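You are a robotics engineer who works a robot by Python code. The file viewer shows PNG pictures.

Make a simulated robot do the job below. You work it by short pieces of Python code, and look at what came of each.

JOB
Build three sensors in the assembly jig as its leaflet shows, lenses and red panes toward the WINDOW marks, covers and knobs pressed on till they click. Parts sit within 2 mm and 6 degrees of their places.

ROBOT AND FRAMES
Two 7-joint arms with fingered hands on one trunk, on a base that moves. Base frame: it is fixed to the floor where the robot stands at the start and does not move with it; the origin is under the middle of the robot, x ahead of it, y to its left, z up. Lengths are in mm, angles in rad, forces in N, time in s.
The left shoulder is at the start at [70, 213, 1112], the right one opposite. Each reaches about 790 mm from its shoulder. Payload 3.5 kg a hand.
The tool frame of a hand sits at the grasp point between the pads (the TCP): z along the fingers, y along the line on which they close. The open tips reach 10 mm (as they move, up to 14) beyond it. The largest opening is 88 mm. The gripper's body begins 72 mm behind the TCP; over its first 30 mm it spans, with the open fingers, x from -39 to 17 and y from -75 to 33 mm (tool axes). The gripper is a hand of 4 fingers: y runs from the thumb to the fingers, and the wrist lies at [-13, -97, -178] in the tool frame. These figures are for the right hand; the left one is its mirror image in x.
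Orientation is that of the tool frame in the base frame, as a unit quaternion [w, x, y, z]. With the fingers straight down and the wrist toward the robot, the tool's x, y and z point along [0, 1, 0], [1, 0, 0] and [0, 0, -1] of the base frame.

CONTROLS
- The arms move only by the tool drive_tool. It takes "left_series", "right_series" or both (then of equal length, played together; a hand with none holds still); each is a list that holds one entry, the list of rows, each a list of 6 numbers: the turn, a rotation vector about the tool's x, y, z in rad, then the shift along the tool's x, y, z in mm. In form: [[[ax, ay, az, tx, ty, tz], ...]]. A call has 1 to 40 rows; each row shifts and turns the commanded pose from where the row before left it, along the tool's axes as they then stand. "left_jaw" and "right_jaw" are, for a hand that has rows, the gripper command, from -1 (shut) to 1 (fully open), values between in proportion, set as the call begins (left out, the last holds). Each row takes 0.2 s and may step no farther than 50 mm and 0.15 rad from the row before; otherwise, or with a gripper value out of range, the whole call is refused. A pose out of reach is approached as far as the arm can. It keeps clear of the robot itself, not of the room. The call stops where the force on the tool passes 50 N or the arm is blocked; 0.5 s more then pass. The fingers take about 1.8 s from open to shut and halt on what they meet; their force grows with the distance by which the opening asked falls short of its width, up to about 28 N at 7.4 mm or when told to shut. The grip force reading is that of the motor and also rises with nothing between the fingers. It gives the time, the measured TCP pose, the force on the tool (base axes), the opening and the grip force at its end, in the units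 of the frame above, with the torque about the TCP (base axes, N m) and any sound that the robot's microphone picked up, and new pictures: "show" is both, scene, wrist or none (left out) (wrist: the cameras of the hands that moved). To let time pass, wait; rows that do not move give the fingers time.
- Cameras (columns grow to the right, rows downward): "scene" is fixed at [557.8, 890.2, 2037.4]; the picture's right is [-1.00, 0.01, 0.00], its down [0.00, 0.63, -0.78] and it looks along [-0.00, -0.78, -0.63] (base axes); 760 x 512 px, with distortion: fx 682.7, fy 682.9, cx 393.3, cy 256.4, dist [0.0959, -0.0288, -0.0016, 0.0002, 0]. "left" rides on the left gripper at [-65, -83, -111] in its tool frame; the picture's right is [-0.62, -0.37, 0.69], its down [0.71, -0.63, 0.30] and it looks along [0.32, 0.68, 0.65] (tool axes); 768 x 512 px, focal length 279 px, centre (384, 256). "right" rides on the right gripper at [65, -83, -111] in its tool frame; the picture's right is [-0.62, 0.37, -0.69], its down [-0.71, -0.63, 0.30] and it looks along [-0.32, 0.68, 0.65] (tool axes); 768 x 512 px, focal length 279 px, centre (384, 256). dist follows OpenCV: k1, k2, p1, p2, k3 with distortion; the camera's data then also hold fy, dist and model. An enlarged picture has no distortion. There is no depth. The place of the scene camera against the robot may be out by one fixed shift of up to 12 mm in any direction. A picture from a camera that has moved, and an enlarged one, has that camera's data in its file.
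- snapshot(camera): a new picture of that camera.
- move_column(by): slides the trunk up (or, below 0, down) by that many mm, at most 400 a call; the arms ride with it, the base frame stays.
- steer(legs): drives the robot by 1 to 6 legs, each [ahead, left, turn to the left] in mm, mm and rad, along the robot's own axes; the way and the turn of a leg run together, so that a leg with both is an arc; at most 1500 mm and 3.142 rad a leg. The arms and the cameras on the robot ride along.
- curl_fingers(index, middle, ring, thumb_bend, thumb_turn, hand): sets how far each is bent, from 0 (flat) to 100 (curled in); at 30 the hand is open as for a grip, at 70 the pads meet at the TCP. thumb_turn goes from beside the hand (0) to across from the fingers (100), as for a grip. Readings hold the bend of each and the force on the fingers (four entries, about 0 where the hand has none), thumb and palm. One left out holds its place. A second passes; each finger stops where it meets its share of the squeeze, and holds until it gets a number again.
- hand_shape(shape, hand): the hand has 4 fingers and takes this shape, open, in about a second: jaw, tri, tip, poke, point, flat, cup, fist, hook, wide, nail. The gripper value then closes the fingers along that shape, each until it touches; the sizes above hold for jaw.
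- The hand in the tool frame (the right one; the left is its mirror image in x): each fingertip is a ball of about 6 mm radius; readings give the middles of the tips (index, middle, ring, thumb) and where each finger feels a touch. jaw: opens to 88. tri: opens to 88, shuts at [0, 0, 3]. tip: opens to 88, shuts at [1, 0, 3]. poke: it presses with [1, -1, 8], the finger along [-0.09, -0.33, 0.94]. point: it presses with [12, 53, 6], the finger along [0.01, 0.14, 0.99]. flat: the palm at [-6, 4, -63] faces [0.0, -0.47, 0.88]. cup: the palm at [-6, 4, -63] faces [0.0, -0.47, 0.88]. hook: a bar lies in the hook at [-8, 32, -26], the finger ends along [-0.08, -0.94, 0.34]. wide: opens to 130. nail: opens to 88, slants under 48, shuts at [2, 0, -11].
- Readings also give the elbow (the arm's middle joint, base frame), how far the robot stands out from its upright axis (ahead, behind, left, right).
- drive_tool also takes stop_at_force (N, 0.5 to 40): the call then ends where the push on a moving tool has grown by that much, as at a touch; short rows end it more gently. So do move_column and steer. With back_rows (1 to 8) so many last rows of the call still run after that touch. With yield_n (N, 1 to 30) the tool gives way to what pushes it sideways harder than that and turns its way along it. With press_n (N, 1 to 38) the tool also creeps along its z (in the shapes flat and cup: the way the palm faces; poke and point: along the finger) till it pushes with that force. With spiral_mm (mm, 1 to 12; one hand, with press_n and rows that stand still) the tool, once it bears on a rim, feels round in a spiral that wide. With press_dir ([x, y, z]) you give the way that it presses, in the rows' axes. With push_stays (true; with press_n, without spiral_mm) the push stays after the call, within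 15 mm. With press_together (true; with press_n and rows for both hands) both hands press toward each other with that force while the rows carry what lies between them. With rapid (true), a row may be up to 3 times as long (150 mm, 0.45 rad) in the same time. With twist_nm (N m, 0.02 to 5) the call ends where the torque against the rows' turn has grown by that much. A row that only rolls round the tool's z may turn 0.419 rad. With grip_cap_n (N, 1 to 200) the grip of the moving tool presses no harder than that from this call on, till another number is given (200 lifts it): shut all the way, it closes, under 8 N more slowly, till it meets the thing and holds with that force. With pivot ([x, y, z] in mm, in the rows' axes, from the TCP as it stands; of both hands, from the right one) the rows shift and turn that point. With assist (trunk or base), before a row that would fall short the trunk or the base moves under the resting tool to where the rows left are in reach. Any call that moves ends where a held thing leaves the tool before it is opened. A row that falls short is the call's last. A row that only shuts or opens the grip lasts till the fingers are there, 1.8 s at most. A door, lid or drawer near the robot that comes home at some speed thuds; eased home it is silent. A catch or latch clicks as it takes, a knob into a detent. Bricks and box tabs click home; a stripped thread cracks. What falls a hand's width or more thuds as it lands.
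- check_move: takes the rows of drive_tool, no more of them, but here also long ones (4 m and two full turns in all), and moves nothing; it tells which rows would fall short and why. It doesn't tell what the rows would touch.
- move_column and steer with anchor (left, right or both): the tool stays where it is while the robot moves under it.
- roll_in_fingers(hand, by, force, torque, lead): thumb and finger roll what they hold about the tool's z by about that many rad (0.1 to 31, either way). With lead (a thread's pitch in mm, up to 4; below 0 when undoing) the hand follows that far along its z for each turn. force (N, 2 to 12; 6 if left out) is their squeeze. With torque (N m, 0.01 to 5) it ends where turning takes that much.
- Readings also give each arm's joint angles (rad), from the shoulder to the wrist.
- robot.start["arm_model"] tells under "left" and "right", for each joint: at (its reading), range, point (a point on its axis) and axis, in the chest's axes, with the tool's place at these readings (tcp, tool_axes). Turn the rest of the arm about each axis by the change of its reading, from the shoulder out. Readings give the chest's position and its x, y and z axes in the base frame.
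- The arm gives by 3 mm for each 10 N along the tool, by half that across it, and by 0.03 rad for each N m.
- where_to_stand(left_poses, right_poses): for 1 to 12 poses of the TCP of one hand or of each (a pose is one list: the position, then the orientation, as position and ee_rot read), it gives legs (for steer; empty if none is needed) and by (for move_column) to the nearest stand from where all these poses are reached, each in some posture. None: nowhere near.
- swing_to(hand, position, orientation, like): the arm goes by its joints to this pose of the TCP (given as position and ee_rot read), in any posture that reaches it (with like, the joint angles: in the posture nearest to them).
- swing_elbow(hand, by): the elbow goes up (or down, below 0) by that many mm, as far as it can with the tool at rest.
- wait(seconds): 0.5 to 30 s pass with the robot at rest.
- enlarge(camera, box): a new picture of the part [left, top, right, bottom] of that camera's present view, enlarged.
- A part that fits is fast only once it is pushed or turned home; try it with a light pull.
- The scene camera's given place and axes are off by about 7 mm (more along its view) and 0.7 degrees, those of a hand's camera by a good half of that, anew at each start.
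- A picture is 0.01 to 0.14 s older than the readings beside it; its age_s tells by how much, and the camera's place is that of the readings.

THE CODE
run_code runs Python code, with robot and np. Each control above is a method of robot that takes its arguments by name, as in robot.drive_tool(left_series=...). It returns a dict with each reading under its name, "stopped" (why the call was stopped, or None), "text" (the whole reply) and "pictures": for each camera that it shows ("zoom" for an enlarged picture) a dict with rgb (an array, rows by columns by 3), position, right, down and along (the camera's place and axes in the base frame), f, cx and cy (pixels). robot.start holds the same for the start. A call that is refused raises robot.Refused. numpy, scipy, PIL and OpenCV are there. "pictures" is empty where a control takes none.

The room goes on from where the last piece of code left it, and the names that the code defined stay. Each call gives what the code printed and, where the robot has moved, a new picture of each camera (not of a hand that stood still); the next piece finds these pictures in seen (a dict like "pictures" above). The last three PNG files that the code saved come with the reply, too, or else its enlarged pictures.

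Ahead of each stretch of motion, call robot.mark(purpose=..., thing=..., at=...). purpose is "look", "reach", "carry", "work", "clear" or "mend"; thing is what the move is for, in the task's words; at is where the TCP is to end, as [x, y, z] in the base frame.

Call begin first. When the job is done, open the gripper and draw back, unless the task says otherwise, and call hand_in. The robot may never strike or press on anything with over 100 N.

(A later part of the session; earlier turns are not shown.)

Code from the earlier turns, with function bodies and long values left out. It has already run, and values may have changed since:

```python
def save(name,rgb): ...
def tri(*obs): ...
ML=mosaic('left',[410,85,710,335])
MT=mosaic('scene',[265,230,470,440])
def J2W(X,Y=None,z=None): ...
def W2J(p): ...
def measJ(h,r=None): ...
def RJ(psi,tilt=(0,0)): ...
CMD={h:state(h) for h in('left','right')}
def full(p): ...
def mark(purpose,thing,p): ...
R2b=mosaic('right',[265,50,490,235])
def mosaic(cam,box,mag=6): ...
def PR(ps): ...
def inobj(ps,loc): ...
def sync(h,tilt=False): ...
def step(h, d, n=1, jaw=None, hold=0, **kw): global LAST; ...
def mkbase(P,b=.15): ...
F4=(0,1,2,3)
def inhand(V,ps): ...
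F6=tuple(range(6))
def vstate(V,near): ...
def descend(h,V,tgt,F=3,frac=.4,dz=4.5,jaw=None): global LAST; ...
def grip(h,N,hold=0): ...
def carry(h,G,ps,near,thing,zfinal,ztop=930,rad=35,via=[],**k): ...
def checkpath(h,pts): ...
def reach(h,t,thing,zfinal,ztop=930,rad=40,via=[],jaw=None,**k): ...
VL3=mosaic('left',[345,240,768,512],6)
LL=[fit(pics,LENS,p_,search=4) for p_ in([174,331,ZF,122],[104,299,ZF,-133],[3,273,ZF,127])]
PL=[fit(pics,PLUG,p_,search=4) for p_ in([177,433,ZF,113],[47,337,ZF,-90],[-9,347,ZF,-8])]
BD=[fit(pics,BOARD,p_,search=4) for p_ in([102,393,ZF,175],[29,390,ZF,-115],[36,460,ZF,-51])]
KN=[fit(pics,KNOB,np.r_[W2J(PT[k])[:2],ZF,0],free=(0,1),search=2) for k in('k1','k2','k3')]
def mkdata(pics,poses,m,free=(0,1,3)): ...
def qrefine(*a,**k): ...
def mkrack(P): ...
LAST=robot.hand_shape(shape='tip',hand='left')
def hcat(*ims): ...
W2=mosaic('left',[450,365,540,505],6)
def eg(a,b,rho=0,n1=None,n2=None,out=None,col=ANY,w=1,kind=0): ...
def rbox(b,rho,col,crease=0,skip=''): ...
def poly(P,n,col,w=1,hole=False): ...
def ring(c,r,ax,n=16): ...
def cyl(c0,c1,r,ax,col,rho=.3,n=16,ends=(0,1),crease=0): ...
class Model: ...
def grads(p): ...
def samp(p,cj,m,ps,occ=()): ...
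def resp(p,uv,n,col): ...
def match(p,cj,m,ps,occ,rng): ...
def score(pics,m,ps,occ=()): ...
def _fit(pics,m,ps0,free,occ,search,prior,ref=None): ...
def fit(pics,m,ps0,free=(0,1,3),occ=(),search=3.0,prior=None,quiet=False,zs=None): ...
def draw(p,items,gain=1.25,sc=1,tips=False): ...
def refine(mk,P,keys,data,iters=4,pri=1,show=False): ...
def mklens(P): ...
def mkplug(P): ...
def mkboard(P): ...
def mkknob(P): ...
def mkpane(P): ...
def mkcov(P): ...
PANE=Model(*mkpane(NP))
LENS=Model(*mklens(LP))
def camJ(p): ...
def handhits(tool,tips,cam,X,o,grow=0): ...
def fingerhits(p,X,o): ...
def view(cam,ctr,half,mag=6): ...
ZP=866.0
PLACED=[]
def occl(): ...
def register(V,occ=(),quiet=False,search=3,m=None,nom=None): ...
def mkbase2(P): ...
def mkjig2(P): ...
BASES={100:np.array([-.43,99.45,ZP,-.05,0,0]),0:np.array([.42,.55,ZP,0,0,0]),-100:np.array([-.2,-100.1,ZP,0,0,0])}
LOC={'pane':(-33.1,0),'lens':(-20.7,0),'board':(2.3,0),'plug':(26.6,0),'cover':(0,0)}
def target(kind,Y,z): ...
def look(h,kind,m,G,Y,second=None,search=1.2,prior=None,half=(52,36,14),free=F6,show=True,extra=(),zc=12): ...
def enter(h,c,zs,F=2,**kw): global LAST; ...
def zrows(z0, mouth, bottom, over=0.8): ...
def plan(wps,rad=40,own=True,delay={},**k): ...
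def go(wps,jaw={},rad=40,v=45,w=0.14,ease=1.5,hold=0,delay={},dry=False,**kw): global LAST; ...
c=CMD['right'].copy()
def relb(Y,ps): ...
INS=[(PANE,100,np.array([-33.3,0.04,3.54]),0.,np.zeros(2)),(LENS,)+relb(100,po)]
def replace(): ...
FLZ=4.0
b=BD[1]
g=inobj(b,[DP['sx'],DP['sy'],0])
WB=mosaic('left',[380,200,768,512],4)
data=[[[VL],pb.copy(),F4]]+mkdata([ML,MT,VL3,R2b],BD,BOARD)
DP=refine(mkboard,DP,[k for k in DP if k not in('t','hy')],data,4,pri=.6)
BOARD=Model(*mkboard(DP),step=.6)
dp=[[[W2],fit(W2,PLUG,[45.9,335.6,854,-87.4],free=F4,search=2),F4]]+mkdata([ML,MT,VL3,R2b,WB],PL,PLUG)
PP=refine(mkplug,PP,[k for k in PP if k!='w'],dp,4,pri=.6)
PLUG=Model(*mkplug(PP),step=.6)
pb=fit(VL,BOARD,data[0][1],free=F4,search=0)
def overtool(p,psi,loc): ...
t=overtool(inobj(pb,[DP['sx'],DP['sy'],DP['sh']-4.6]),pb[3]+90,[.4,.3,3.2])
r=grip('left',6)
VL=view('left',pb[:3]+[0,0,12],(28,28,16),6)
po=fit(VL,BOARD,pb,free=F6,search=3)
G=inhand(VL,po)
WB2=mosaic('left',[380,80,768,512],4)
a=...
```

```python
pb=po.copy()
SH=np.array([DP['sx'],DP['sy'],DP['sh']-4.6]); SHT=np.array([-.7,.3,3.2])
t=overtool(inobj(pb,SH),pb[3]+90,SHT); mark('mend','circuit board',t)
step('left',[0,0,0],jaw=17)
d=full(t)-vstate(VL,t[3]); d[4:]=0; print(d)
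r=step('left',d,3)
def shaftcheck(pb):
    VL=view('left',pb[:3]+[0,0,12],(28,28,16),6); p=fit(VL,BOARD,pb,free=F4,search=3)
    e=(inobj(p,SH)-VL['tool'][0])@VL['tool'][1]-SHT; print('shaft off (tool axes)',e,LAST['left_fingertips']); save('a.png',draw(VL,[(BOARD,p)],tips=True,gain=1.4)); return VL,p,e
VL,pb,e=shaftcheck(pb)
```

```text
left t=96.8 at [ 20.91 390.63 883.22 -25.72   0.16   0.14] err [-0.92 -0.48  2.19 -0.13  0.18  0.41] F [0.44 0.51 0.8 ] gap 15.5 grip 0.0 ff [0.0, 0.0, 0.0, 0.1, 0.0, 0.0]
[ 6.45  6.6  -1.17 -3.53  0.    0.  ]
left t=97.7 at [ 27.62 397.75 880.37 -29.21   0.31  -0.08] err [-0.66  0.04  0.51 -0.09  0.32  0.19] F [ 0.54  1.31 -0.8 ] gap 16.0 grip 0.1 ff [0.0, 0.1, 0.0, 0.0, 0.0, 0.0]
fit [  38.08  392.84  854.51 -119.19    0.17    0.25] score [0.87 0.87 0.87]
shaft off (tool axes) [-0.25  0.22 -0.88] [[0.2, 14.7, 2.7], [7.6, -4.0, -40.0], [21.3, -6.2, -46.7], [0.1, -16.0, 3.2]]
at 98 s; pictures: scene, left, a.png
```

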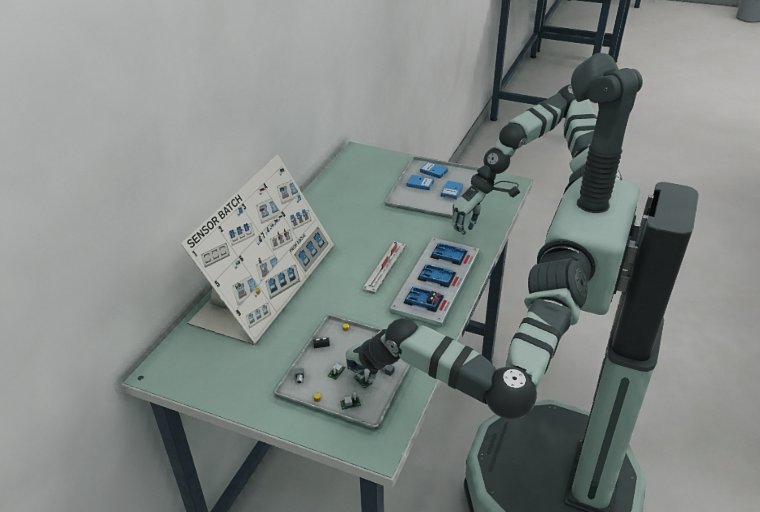

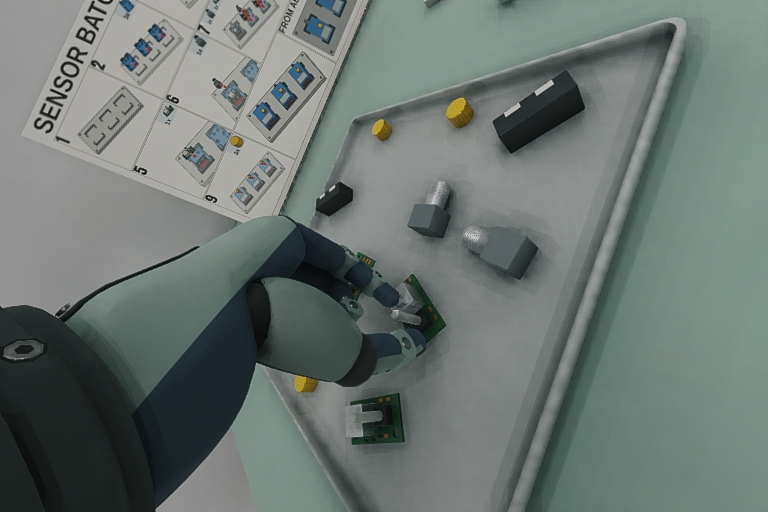

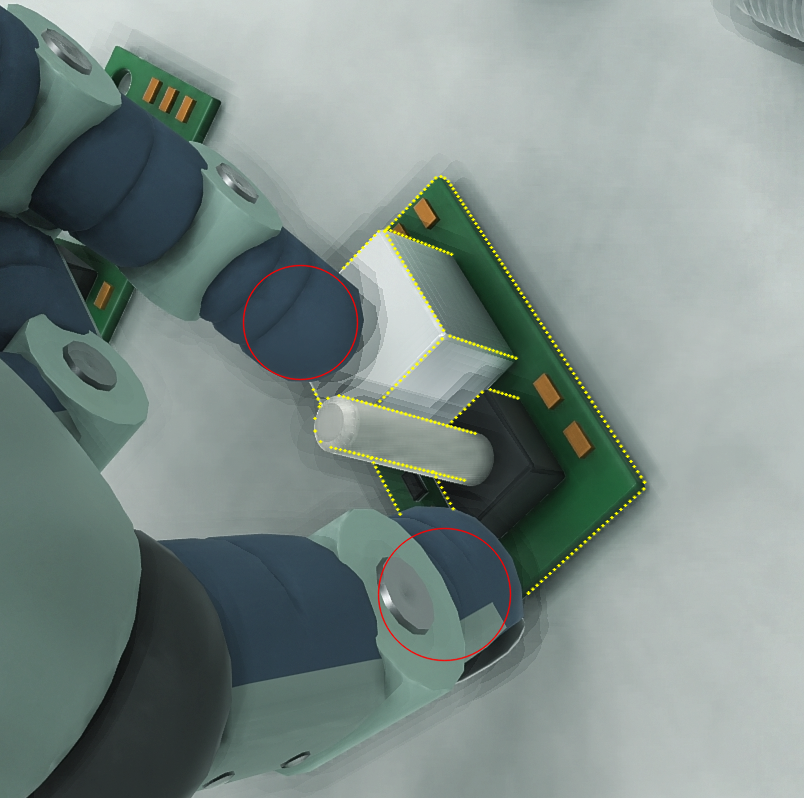

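```python
r=grip('left',6)
VL=view('left',pb[:3]+[0,0,12],(28,28,16),6)
po=fit(VL,BOARD,pb,free=F6,search=2); G=inhand(VL,po); print(G[0],G[0]+G[1]@SH)
save('a.png',draw(VL,[(BOARD,po)],tips=True,gain=1.4))
```

```text
left t=99.2 at [ 27.57 397.72 880.39 -29.15   0.29  -0.07] err [-0.7   0.01  0.54 -0.03  0.3   0.19] F [ 0.87  0.79 -0.2 ] gap 1.3 grip 6.0 ff [5.3, 0.1, 0.0, 0.0, 5.2, 0.0]
[[-0.8, 5.8, 3.3], [6.9, -3.1, -44.2], [21.8, -5.7, -50.3], [0.5, -6.3, 1.6]] [[-2.0, 3.2, 3.0], None, None, [-2.7, -2.2, 2.2]]
fit [  35.48  391.54  856.97 -119.17   -1.16    0.73] score [0.89 0.89 0.89]
[-1.51 10.04 23.38] [-3.51 -0.56 -0.34]
at 99 s; pictures: scene, left, a.png
```

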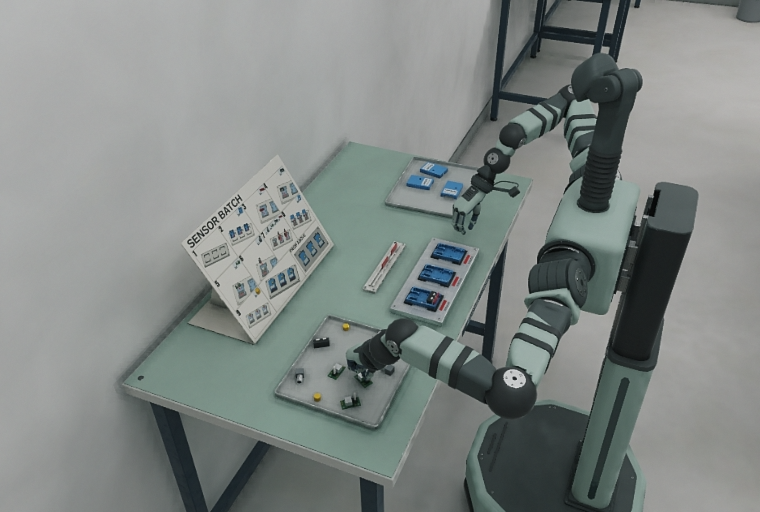

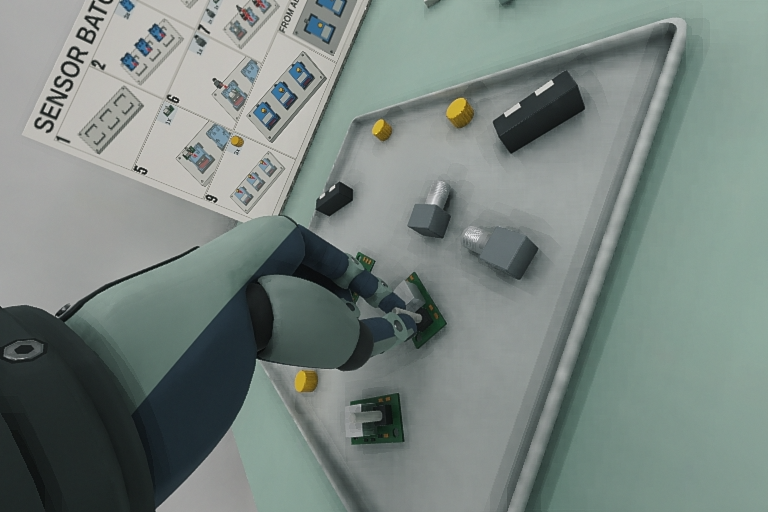

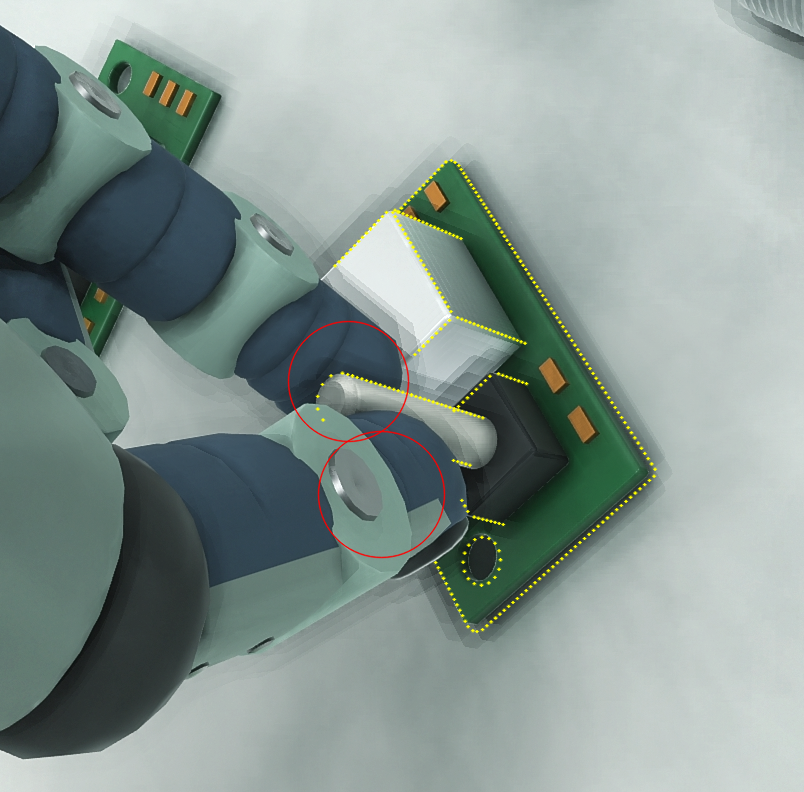

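```python
p2=fit(VL,BOARD,pb,free=(0,1,3),search=3); print((inobj(p2,SH)-VL['tool'][0])@VL['tool'][1], (p2[:3]-pb[:3])@VL['tool'][1])
p3=fit(VL,BOARD,p2,free=(0,1,3,4,5),search=0); print((inobj(p3,SH)-VL['tool'][0])@VL['tool'][1])
save('a.png',hcat(draw(VL,[(BOARD,p2)],gain=1.4)[100:700,250:],draw(VL,[(BOARD,p3)],gain=1.4)[100:700,250:]))
```

```text
fit [  37.27  391.56  854.51 -119.74    0.17    0.25] score [0.71]
[-2.31  0.44  2.34] [-1.52 -0.09  0.  ]
fit [  37.41  391.65  854.51 -119.73    0.71    1.8 ] score [0.7]
[-2.79  0.29  2.51]
at 99 s; pictures: a.png
```

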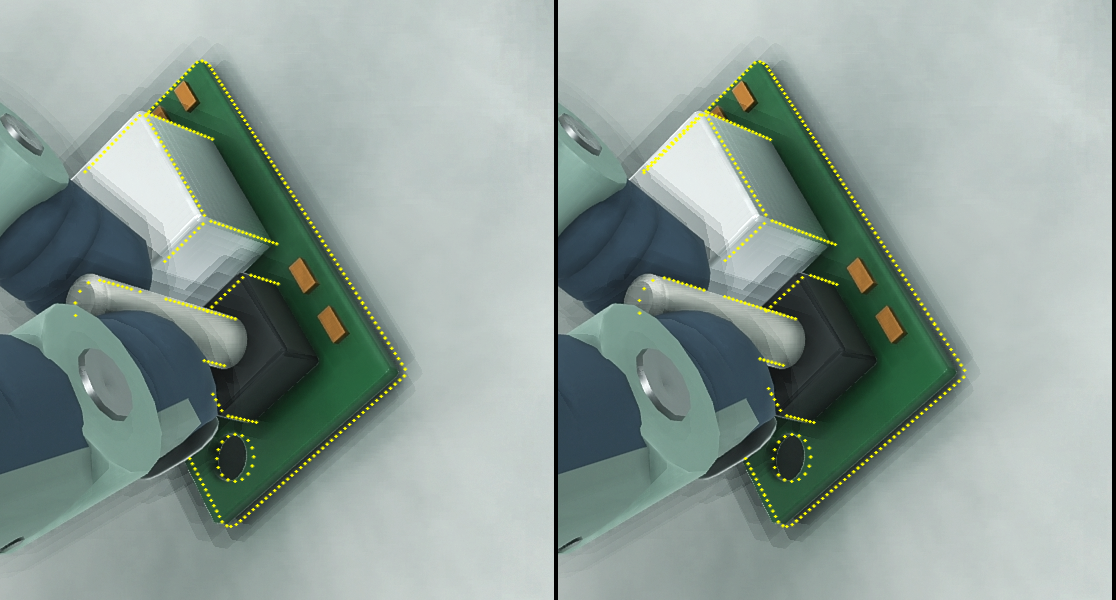

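```python
VLa=VL
LAST=robot.wait(seconds=1.5); print(LAST['left_fingertips'],LAST.get('left_touch'),LAST['left_finger forces'])
VL=view('left',pb[:3]+[0,0,12],(28,28,16),6)
p4=fit(VL,BOARD,po,free=F6,search=1.5); print((inobj(p4,SH)-VL['tool'][0])@VL['tool'][1])
save('a.png',hcat(draw(VLa,[],gain=1.4)[100:700,250:],draw(VL,[],gain=1.4)[100:700,250:]))
```

```text
[[-1.3, 6.7, 3.5], [7.3, -2.9, -45.2], [20.0, -5.4, -52.1], [0.0, -6.6, 2.9]] [[-2.1, 2.2, 4.0], None, None, [-1.8, -1.9, 2.9]] [3.6, 0.0, 0.0, 0.0, 3.4, 0.1]
fit [  37.71  391.    854.6  -121.16   -0.01    0.43] score [0.97]
[-2.39  1.12  2.23]
at 101 s; pictures: scene, a.png
```

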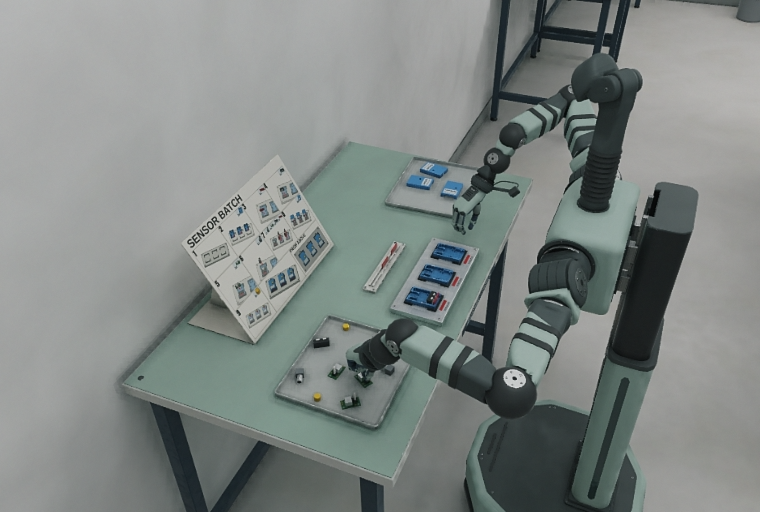

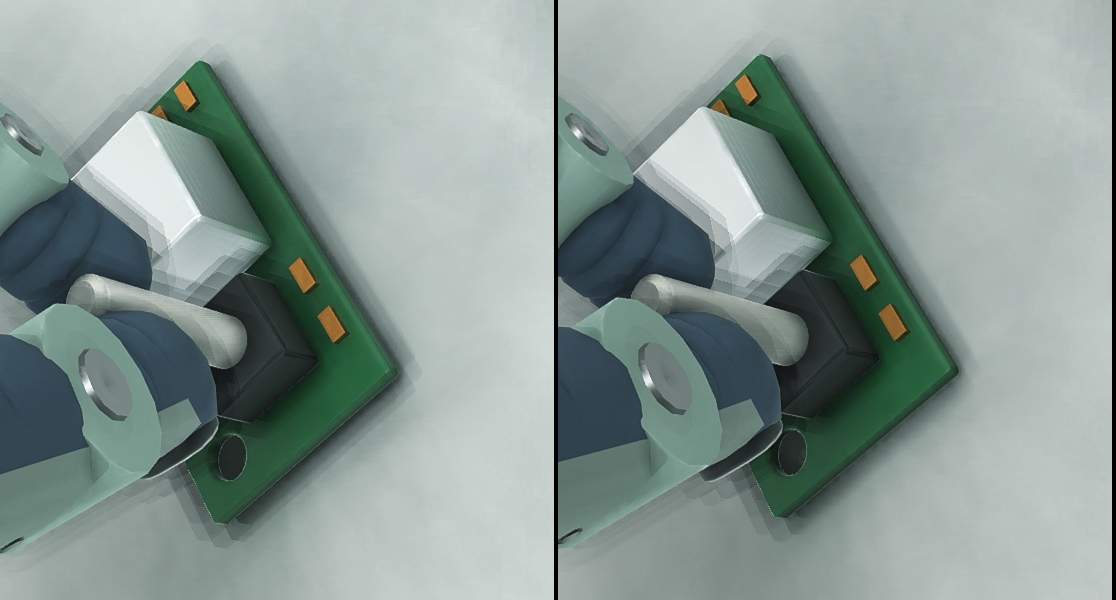

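```python
po=p4;G=inhand(VL,po)
LOC['board']=(-5.01-DP['hx'],0)
r=carry('left',G,target('board',100,24),90,'circuit board',ZP+FLZ,ztop=935,rad=25,v=36)
print(r.get('left_touch'),r['left_fingertips'])
V,po,off,pics=look('left','board',BOARD,G,100,'right',search=3,zc=18,half=(52,36,20))
```

```text
left t=105.4 at [  1.6   87.87 915.33  91.65   0.1   -0.55] err [-0.43 -0.24 -0.47 -0.15 -0.18 -0.04] F [-0.78  0.33 -0.5 ] gap 0.0 grip 6.7 ff [0.0, 0.0, 0.0, 0.0, 0.0, 0.0]
None [[-0.4, 3.3, 3.4], [7.1, -1.5, -48.9], [20.4, -4.1, -54.4], [-1.3, -3.4, 2.0]]
  reg left [-2.24 -0.72  0.2   0.08] [-0.06 -0.   -0.47 -0.06  0.35 -0.05] score 1.02
  reg right [-0.43  0.56  1.3  -0.01] [ 0.04  0.11 -0.04 -0.01 -0.   -0.07] score 1.07
  base [  0.65 100.36 866.     0.01]
fit [  1.73  98.5  889.27  -4.    -0.68  -0.93] score [0.21 0.21 0.18]
   OFF [-1.22 -1.86 23.27] yaw -4.01 tilt [-0.68 -0.93]
   inhand [ 2.2   9.86 25.69] [-0.54 -0.92 -3.62]
at 105 s; pictures: scene, left, a.png
```

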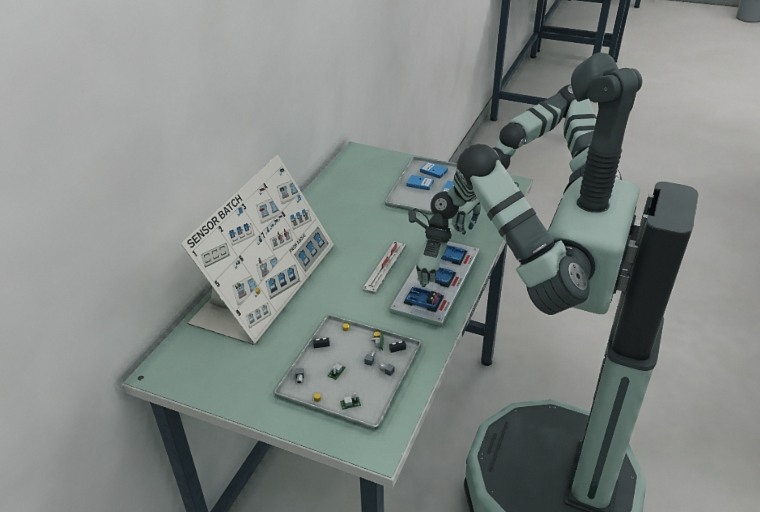

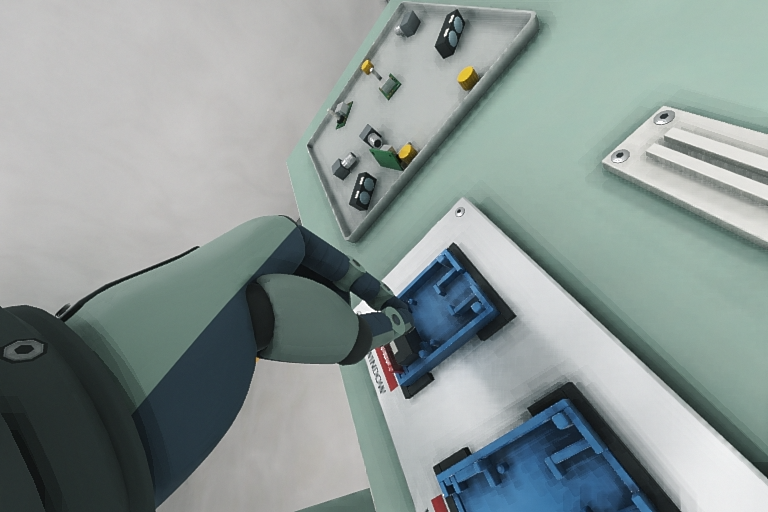

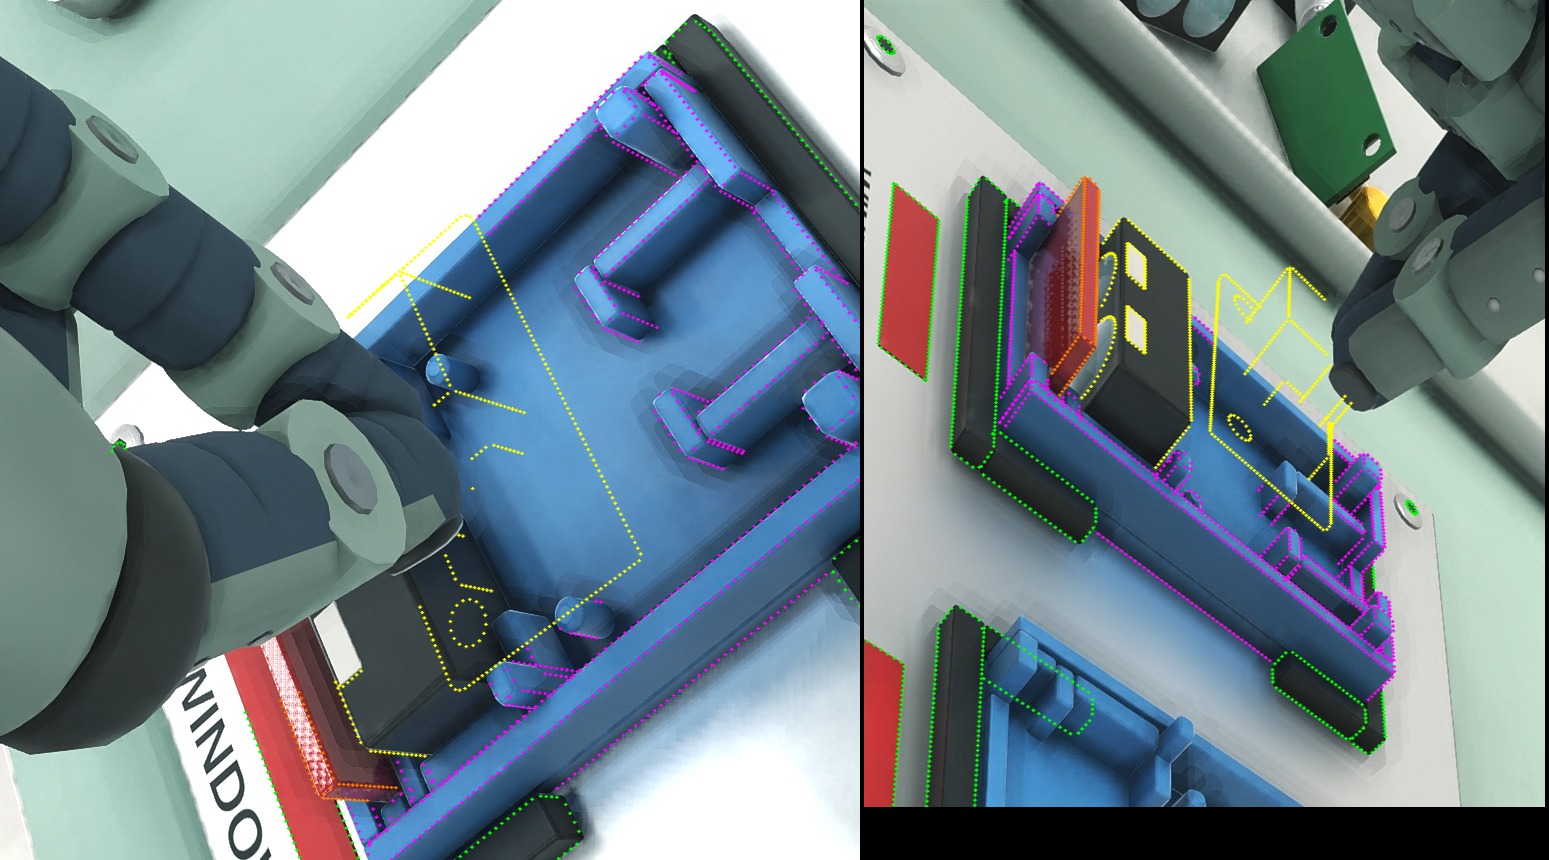

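```python
import inspect
VS=view('scene',[80,370,862],(140,150,15),6); print(VS['rgb'].shape); save('s.png',VS['rgb'])
VL=view('left',[45,280,862],(70,70,20),6); print(VL['rgb'].shape); save('l.png',np.clip(VL['rgb']*1.4,0,255).astype(np.uint8))
```

```text
(804, 996, 3)
(1086, 978, 3)
at 105 s; pictures: s.png, l.png
```

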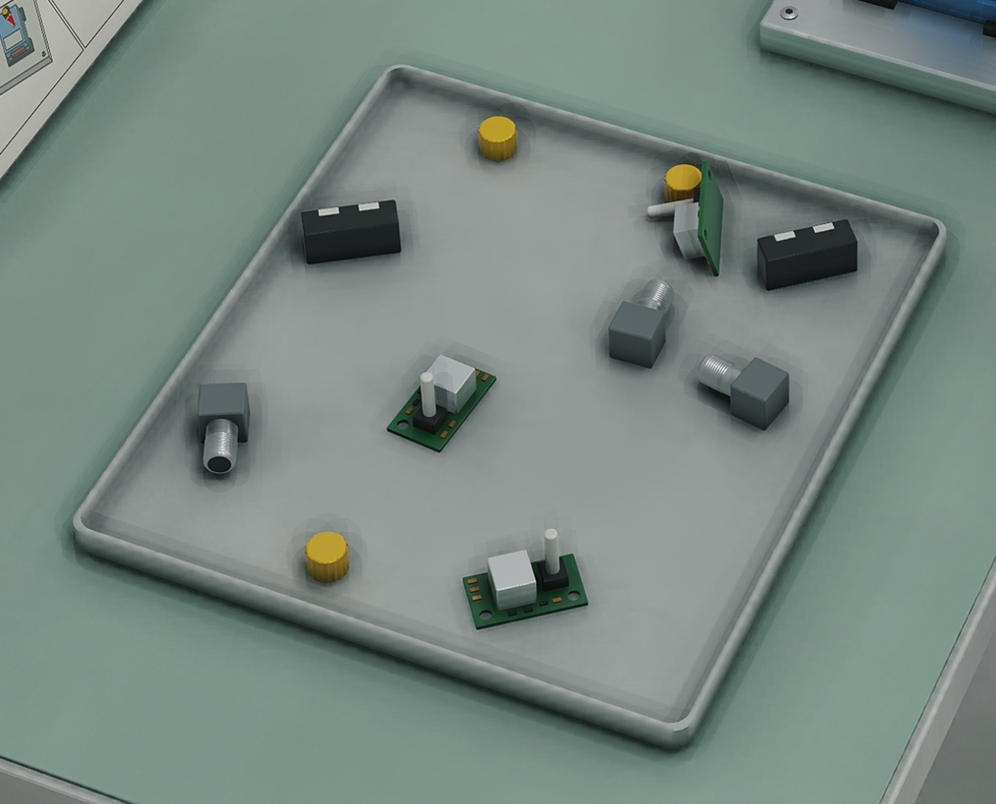

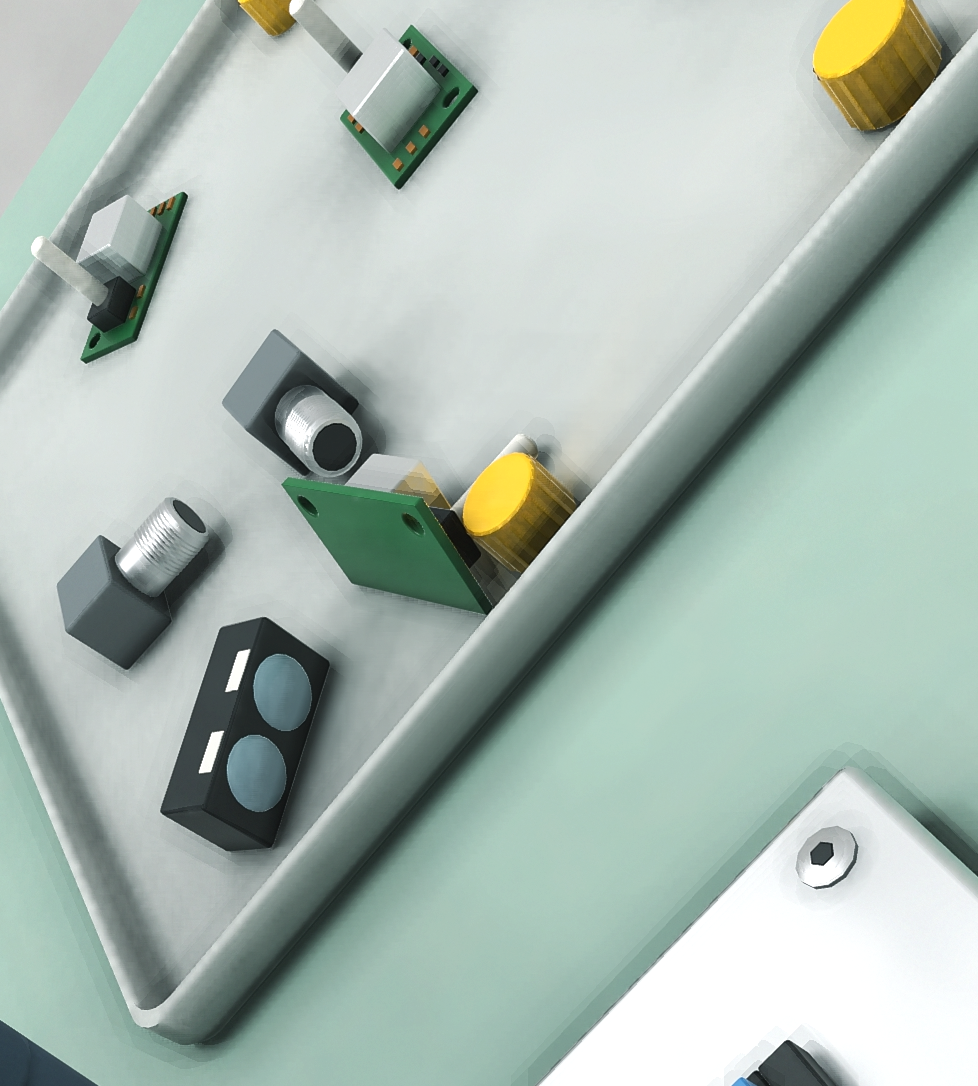

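```python
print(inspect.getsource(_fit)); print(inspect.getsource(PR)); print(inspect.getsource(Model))
a=tri((VS,700,229),(VL,284,483)); b=tri((VS,705,162),(VL,422,498)); c=tri((VS,718,273),(VL,353,585)); d=tri((VS,649,211),(VL,528,440))
print(a,b,c,d)
```

```text
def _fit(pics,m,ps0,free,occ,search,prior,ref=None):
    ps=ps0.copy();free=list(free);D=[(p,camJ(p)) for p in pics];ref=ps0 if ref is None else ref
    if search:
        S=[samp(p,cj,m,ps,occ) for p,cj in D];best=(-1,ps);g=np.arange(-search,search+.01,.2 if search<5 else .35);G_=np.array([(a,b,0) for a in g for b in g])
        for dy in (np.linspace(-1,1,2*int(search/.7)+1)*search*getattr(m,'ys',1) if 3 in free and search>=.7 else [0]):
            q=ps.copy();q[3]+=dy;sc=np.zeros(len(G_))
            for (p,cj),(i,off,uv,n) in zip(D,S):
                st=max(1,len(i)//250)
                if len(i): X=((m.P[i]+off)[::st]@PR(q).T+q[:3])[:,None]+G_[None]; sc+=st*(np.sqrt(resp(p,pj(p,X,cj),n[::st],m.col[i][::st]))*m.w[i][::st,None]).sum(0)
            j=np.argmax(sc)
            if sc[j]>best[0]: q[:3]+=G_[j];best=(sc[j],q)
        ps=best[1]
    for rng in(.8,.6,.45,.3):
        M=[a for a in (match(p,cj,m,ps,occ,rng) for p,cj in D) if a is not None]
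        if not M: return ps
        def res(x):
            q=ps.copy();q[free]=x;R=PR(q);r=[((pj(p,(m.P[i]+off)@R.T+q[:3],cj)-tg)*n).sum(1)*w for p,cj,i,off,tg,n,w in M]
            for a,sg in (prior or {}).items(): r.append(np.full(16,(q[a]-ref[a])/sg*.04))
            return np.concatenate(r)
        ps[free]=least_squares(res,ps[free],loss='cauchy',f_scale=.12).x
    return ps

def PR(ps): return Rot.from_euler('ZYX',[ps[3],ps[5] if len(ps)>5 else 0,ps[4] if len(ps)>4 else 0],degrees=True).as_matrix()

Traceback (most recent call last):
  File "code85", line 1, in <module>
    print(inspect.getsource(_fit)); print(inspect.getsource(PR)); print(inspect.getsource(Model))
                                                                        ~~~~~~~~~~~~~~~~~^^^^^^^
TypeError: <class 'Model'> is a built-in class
at 105 s; pictures: none, as the robot has not moved
```

```python
a=tri((VS,700,229),(VL,284,483)); b=tri((VS,705,162),(VL,422,498)); c=tri((VS,718,273),(VL,353,585)); d=tri((VS,649,211),(VL,528,440))
print(a,b,c,d)
yv=(a[0]-b[0]); print(np.linalg.norm(yv)); yv/=np.linalg.norm(yv); print(yv,np.degrees(np.arctan2(yv[1],yv[0]))-90)
yaw0=np.degrees(np.arctan2(yv[1],yv[0]))-90
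ps=np.r_[(b[0]+c[0])/2,yaw0,0,104]; print(ps)
pT=fit([VS,VL],BOARD,ps,free=F6,search=2,prior={4:1,5:2})
im=hcat(draw(VS,[(BOARD,pT)])[100:380,560:860].repeat(2,0).repeat(2,1),draw(VL,[(BOARD,pT)],gain=1.4)[300:860,200:680]); save('a.png',im)
print(LAST['text'])
```

```text
(array([ 590.8 , -233.04,  877.4 ]), [7.89, 7.89]) (array([ 590.19, -272.19,  875.73]), [8.98, 8.98]) (array([ 584.1 , -231.16,  854.15]), [7.95, 7.95]) (array([ 612.36, -264.33,  856.65]), [8.7, 8.7])
39.19404340543808
[0.02 1.   0.04] -0.8807103794687805
[ 587.15 -251.68  864.94   -0.88    0.    104.  ]
fit [ 584.55 -254.28  864.94   -2.88    0.    104.  ] score [0. 0. 0.]
time_s: 105.4
left_position: [491.8, -401.6, 914.6]
left_ee_rot: [0.004, 0.18, 0.984, -0.002]
left_wrist_force: [-0.6, 0.6, -0.5]
left_ft_torque: [0.0, 0.0, 0.0]
left_finger_gap: 0.0
left_grip_force: 6.7
left_shape: tip
left_bend: [71.0, 100.0, 100.0, 70.0, 100.0]
left_finger forces: [0.0, 0.0, 0.0, 0.0, 0.0, 0.0]
left_fingertips: [[-0.4, 3.3, 3.4], [7.1, -1.5, -48.9], [20.4, -4.1, -54.4], [-1.3, -3.4, 2.0]]
left_joint angles: [2.346, -0.265, 0.805, 1.813, 1.232, -0.73, 1.655]
left_elbow: [388.7, -334.0, 1295.7]
right_position: [368.2, -619.8, 925.1]
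right_ee_rot: [0.001, 0.481, 0.877, 0.001]
right_wrist_force: [-0.3, -0.2, 0.5]
right_ft_torque: [0.01, 0.02, 0.0]
right_finger_gap: 17.3
right_grip_force: 0.2
right_shape: tri
right_bend: [64.0, 63.0, 95.0, 62.0, 100.0]
right_finger forces: [0.1, 0.0, 0.0, 0.0, 0.0, 0.0]
right_fingertips: [[6.5, 13.2, 3.1], [-6.3, 13.1, 2.9], [-21.2, -5.4, -47.1], [-0.7, -15.0, 2.2]]
right_joint angles: [2.227, 1.136, 1.009, 2.419, 0.778, -0.012, -1.246]
right_elbow: [80.9, -841.4, 1193.5]
left joints allow a turn about the tool's z of: [5.061, -1.745]
trunk travel left (down, up): [-677.0, 163.0]
robot x, y, heading: [81.7, -327.1, -0.403]
stands out: [492.0, 265.0, 276.0, 539.0]
chest position: [84.6, -333.8, 1113.6]
chest axes: [[0.921, -0.3895, -0.0027], [0.3895, 0.921, 0.0015], [0.0018, -0.0025, 1.0]]
at 105 s; pictures: a.png
```

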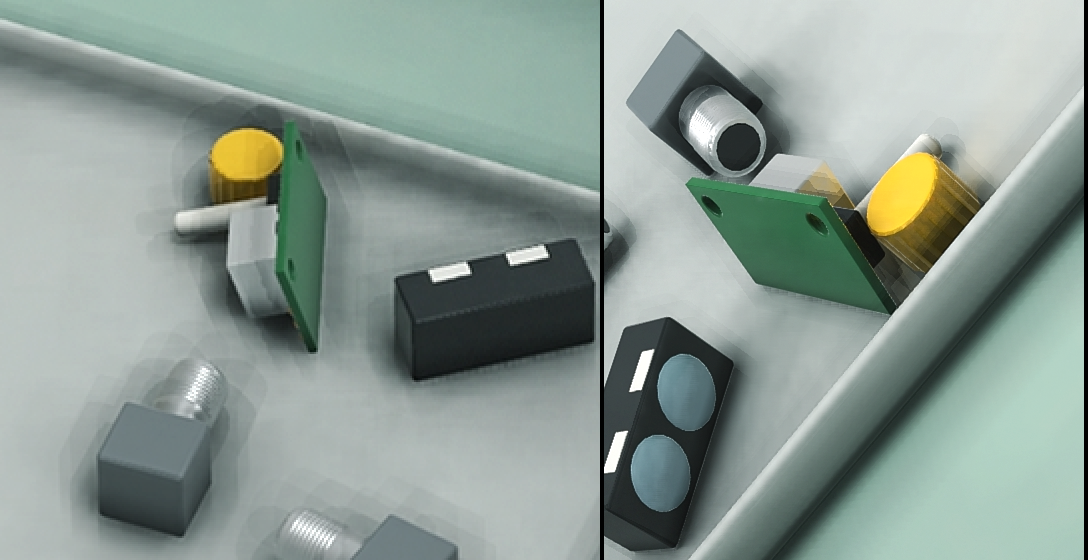

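```python
def rayJ(p,u,v):
    o,R=camJ(p); d=R@np.array([(u+.5-p['cx'])/p['f'],(v+.5-p['cy'])/p['f'],1]); return o,d/np.linalg.norm(d)
def triJ(*obs):
    A=np.zeros((3,3));b=np.zeros(3);rs=[]
    for p,u,v in obs:
        o,d=rayJ(p,u,v);M=np.eye(3)-np.outer(d,d);A+=M;b+=M@o;rs.append((o,M))
    X=np.linalg.solve(A,b)
    return X,[round(float(np.linalg.norm(M@(X-o))),2) for o,M in rs]
def pzJ(p,u,v,z):
    o,d=rayJ(p,u,v); return o+d*(z-o[2])/d[2]
a=triJ((VS,700,229),(VL,284,483)); b=triJ((VS,705,162),(VL,422,498)); c=triJ((VS,718,273),(VL,353,585)); d=triJ((VS,649,211),(VL,528,440))
print(a,b,c,d)
yv=(a[0]-b[0]); print(np.linalg.norm(yv)); yv/=np.linalg.norm(yv); yaw0=np.degrees(np.arctan2(yv[1],yv[0]))-90
ps=np.r_[(b[0]+c[0])/2,yaw0,0,104]; print(ps)
pT=fit([VL],BOARD,ps,free=F6,search=2,prior={4:1,5:2})
pTs=fit([VS],BOARD,ps,free=(0,1,3),search=2)
im=hcat(draw(VS,[(BOARD,pTs)])[100:380,560:860].repeat(2,0).repeat(2,1),draw(VL,[(BOARD,pT)],gain=1.4)[300:860,200:680]); save('a.png',im)
```

```text
(array([ 38.88, 290.79, 879.33]), [1.24, 1.24]) (array([ 53.43, 254.32, 877.52]), [0.24, 0.24]) (array([ 32.08, 289.68, 856.07]), [1.13, 1.13]) (array([ 70.98, 270.86, 858.32]), [0.47, 0.47])
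39.30977413306152
[ 42.76 272.   866.79  21.75   0.   104.  ]
fit [ 41.41 271.19 867.51  20.14  -0.46 105.53] score [0.94 0.94 0.94]
fit [ 42.83 272.11 866.79  20.04   0.   104.  ] score [1.03]
at 105 s; pictures: a.png
```

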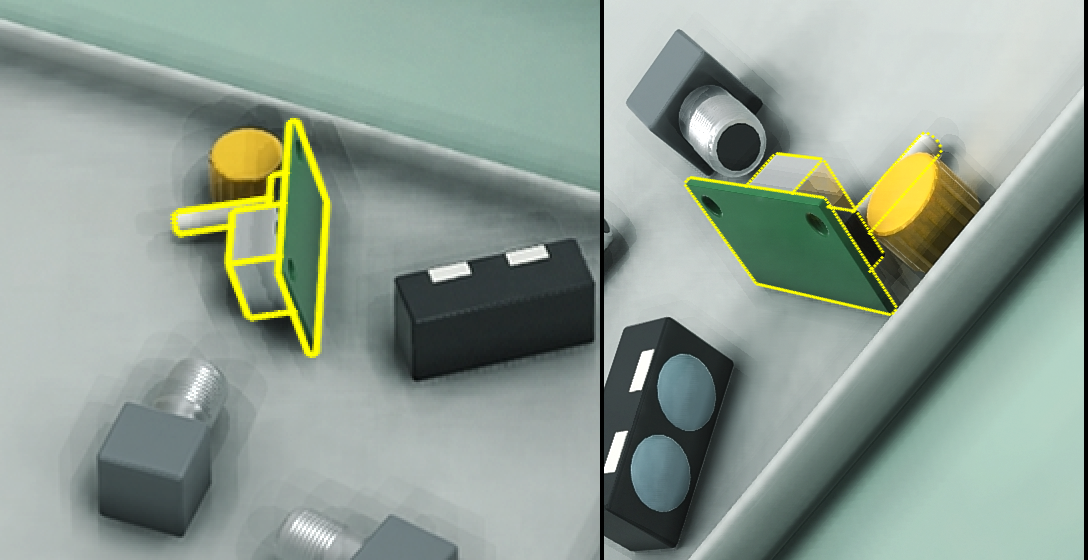

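```python
VR=view('right',[0,-100,ZP+8],(42,30,8),6); print(VR['rgb'].shape); save('a.png',np.clip(VR['rgb']*1.3,0,255).astype(np.uint8))
t,R=measJ('right'); VF=view('right',t+[0,0,8],(26,26,16),5); print(VF['rgb'].shape); save('b.png',draw(VF,[],tips=True,gain=1.4))
VB=view('left',[0,100,ZP+8],(42,30,10),5); print(VB['rgb'].shape); save('c.png',np.clip(VB['rgb']*1.5,0,255).astype(np.uint8))
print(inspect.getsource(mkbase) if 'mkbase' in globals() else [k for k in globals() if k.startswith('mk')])
```

```text
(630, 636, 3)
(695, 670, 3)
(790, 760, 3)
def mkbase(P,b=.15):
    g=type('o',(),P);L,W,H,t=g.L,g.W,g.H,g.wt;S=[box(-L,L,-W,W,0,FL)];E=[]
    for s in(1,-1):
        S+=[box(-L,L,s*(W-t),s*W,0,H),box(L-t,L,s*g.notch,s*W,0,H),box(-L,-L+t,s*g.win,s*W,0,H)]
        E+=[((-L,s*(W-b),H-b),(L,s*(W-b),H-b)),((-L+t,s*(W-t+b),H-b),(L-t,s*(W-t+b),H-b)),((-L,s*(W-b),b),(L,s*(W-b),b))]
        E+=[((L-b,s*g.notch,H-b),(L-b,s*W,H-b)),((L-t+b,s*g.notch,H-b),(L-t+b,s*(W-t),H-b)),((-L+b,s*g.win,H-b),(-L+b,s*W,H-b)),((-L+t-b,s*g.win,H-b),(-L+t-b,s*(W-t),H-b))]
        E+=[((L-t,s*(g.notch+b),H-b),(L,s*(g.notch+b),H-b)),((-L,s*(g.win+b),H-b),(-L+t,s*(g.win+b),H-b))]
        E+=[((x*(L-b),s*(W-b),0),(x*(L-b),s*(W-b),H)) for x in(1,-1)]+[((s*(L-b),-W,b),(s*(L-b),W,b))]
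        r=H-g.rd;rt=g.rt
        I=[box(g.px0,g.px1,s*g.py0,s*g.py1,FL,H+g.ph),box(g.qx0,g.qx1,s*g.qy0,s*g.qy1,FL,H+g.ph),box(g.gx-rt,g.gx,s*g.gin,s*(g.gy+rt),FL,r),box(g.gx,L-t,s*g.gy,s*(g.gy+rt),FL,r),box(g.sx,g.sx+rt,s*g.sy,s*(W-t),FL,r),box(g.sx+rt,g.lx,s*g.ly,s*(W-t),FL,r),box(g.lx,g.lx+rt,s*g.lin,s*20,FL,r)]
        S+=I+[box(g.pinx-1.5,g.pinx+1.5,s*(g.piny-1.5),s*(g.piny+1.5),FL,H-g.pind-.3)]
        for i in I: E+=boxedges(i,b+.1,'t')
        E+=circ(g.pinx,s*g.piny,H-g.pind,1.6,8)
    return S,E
at 105 s; pictures: a.png, b.png, c.png
```

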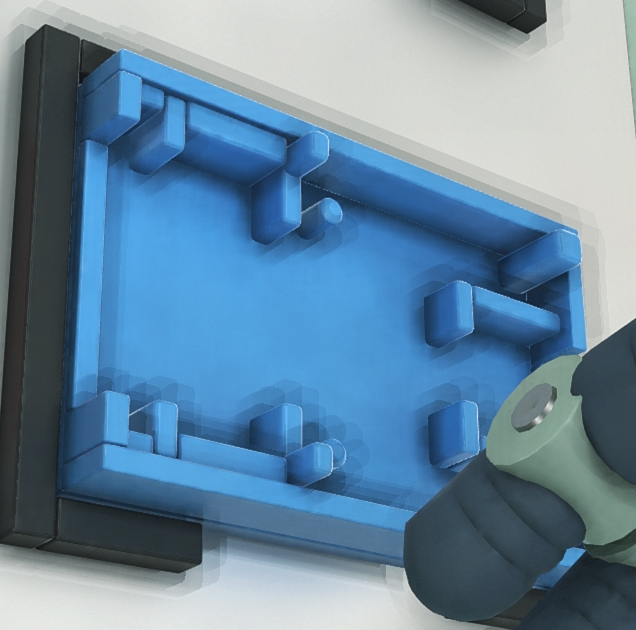

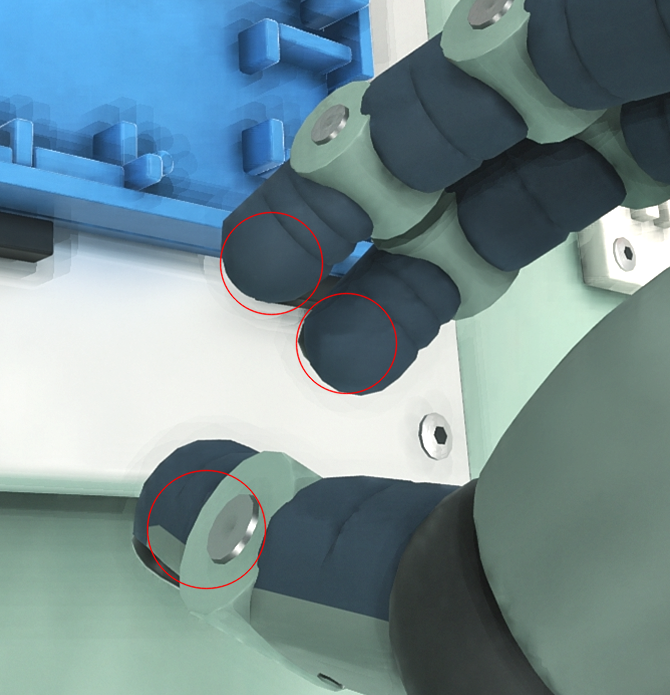

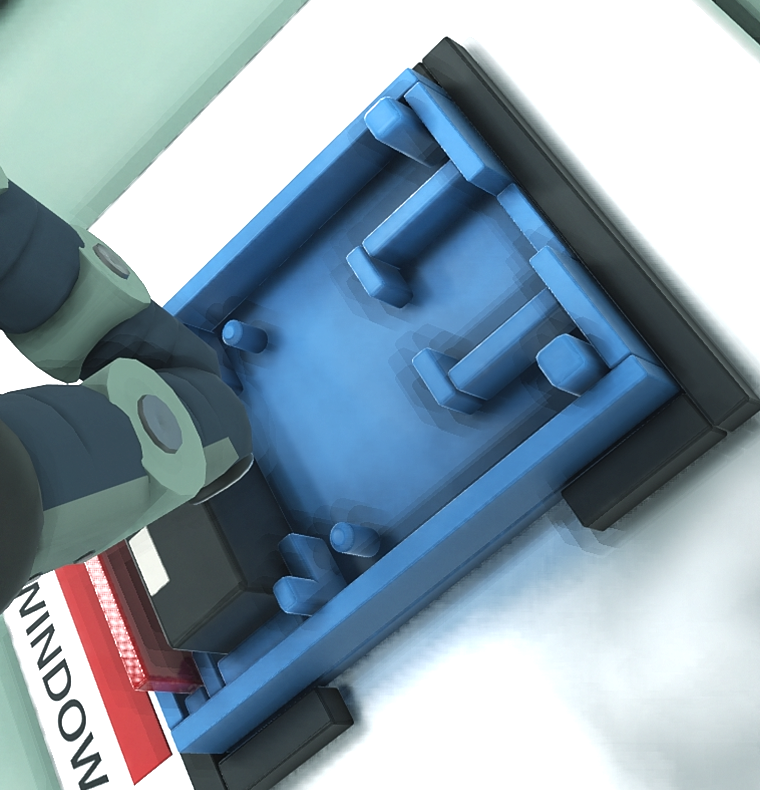

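```python
print(BD,PL,LL,KN)
b0=fit([VS],BOARD,BD[0],free=(0,1,3),search=3); b2=fit([VS],BOARD,BD[2],free=(0,1,3),search=3)
VL2=view('left',[105,393,865],(30,30,18),6); b0l=fit([VL2],BOARD,b0,free=(0,1,3),search=4)
GB_T=np.array([1.75,.4,15.2])
def boardgrasp(b,near,dz=0):
    psi=b[3]-90; psi+=360*round((near-psi)/360); return np.r_[inobj(b,GB_T+[0,0,dz]),psi,-4.2,0]
g=boardgrasp(b0,84); print(g); sync('left'); print(CMD['left'])
tp=boardgrasp(target('board',100,4),-90); print(tp)
checkpath('left',[np.r_[CMD['left'][:2],925,CMD['left'][3:]],np.r_[g[:2],925,g[3:]],g,np.r_[g[:2],925,g[3:]],np.r_[tp[:2],925,tp[3:]],tp])
```

```text
[array([104.71, 392.88, 855.3 , 174.12,   0.  ,   0.  ]), array([  31.67,  391.28,  855.3 , -116.45,    0.  ,    0.  ]), array([ 35.7 , 462.45, 855.3 , -51.79,   0.  ,   0.  ])] [array([175.87, 435.03, 855.3 , 113.87,   0.  ,   0.  ]), array([ 46.79, 338.08, 855.3 , -85.69,   0.  ,   0.  ]), array([ -9.19, 348.29, 855.3 , -10.57,   0.  ,   0.  ])] [array([174.7 , 331.32, 855.3 , 122.22,   0.  ,   0.  ]), array([ 103.8 ,  298.18,  855.3 , -131.19,    0.  ,    0.  ]), array([  2.86, 273.07, 855.3 , 125.87,   0.  ,   0.  ])] [array([144.  , 258.98, 855.3 ,   0.  ,   0.  ,   0.  ]), array([ 58.24, 258.85, 855.3 ,   0.  ,   0.  ,   0.  ]), array([108.55, 480.14, 855.3 ,   0.  ,   0.  ,   0.  ])]
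fit [104.9  392.84 855.3  174.42   0.     0.  ] score [1.18]
fit [ 36.61 463.25 855.3  -52.07   0.     0.  ] score [1.23]
fit [103.55 392.49 855.3  174.44   0.     0.  ] score [1.07]
[103.12 392.62 870.5   84.42  -4.2    0.  ]
[  1.6   87.87 915.33  91.65   0.28  -0.51]
[  4.71 100.76 885.2  -89.99  -4.2    0.  ]
13 ['every row is in reach']
at 105 s; pictures: scene, 1038_zoom.png
```

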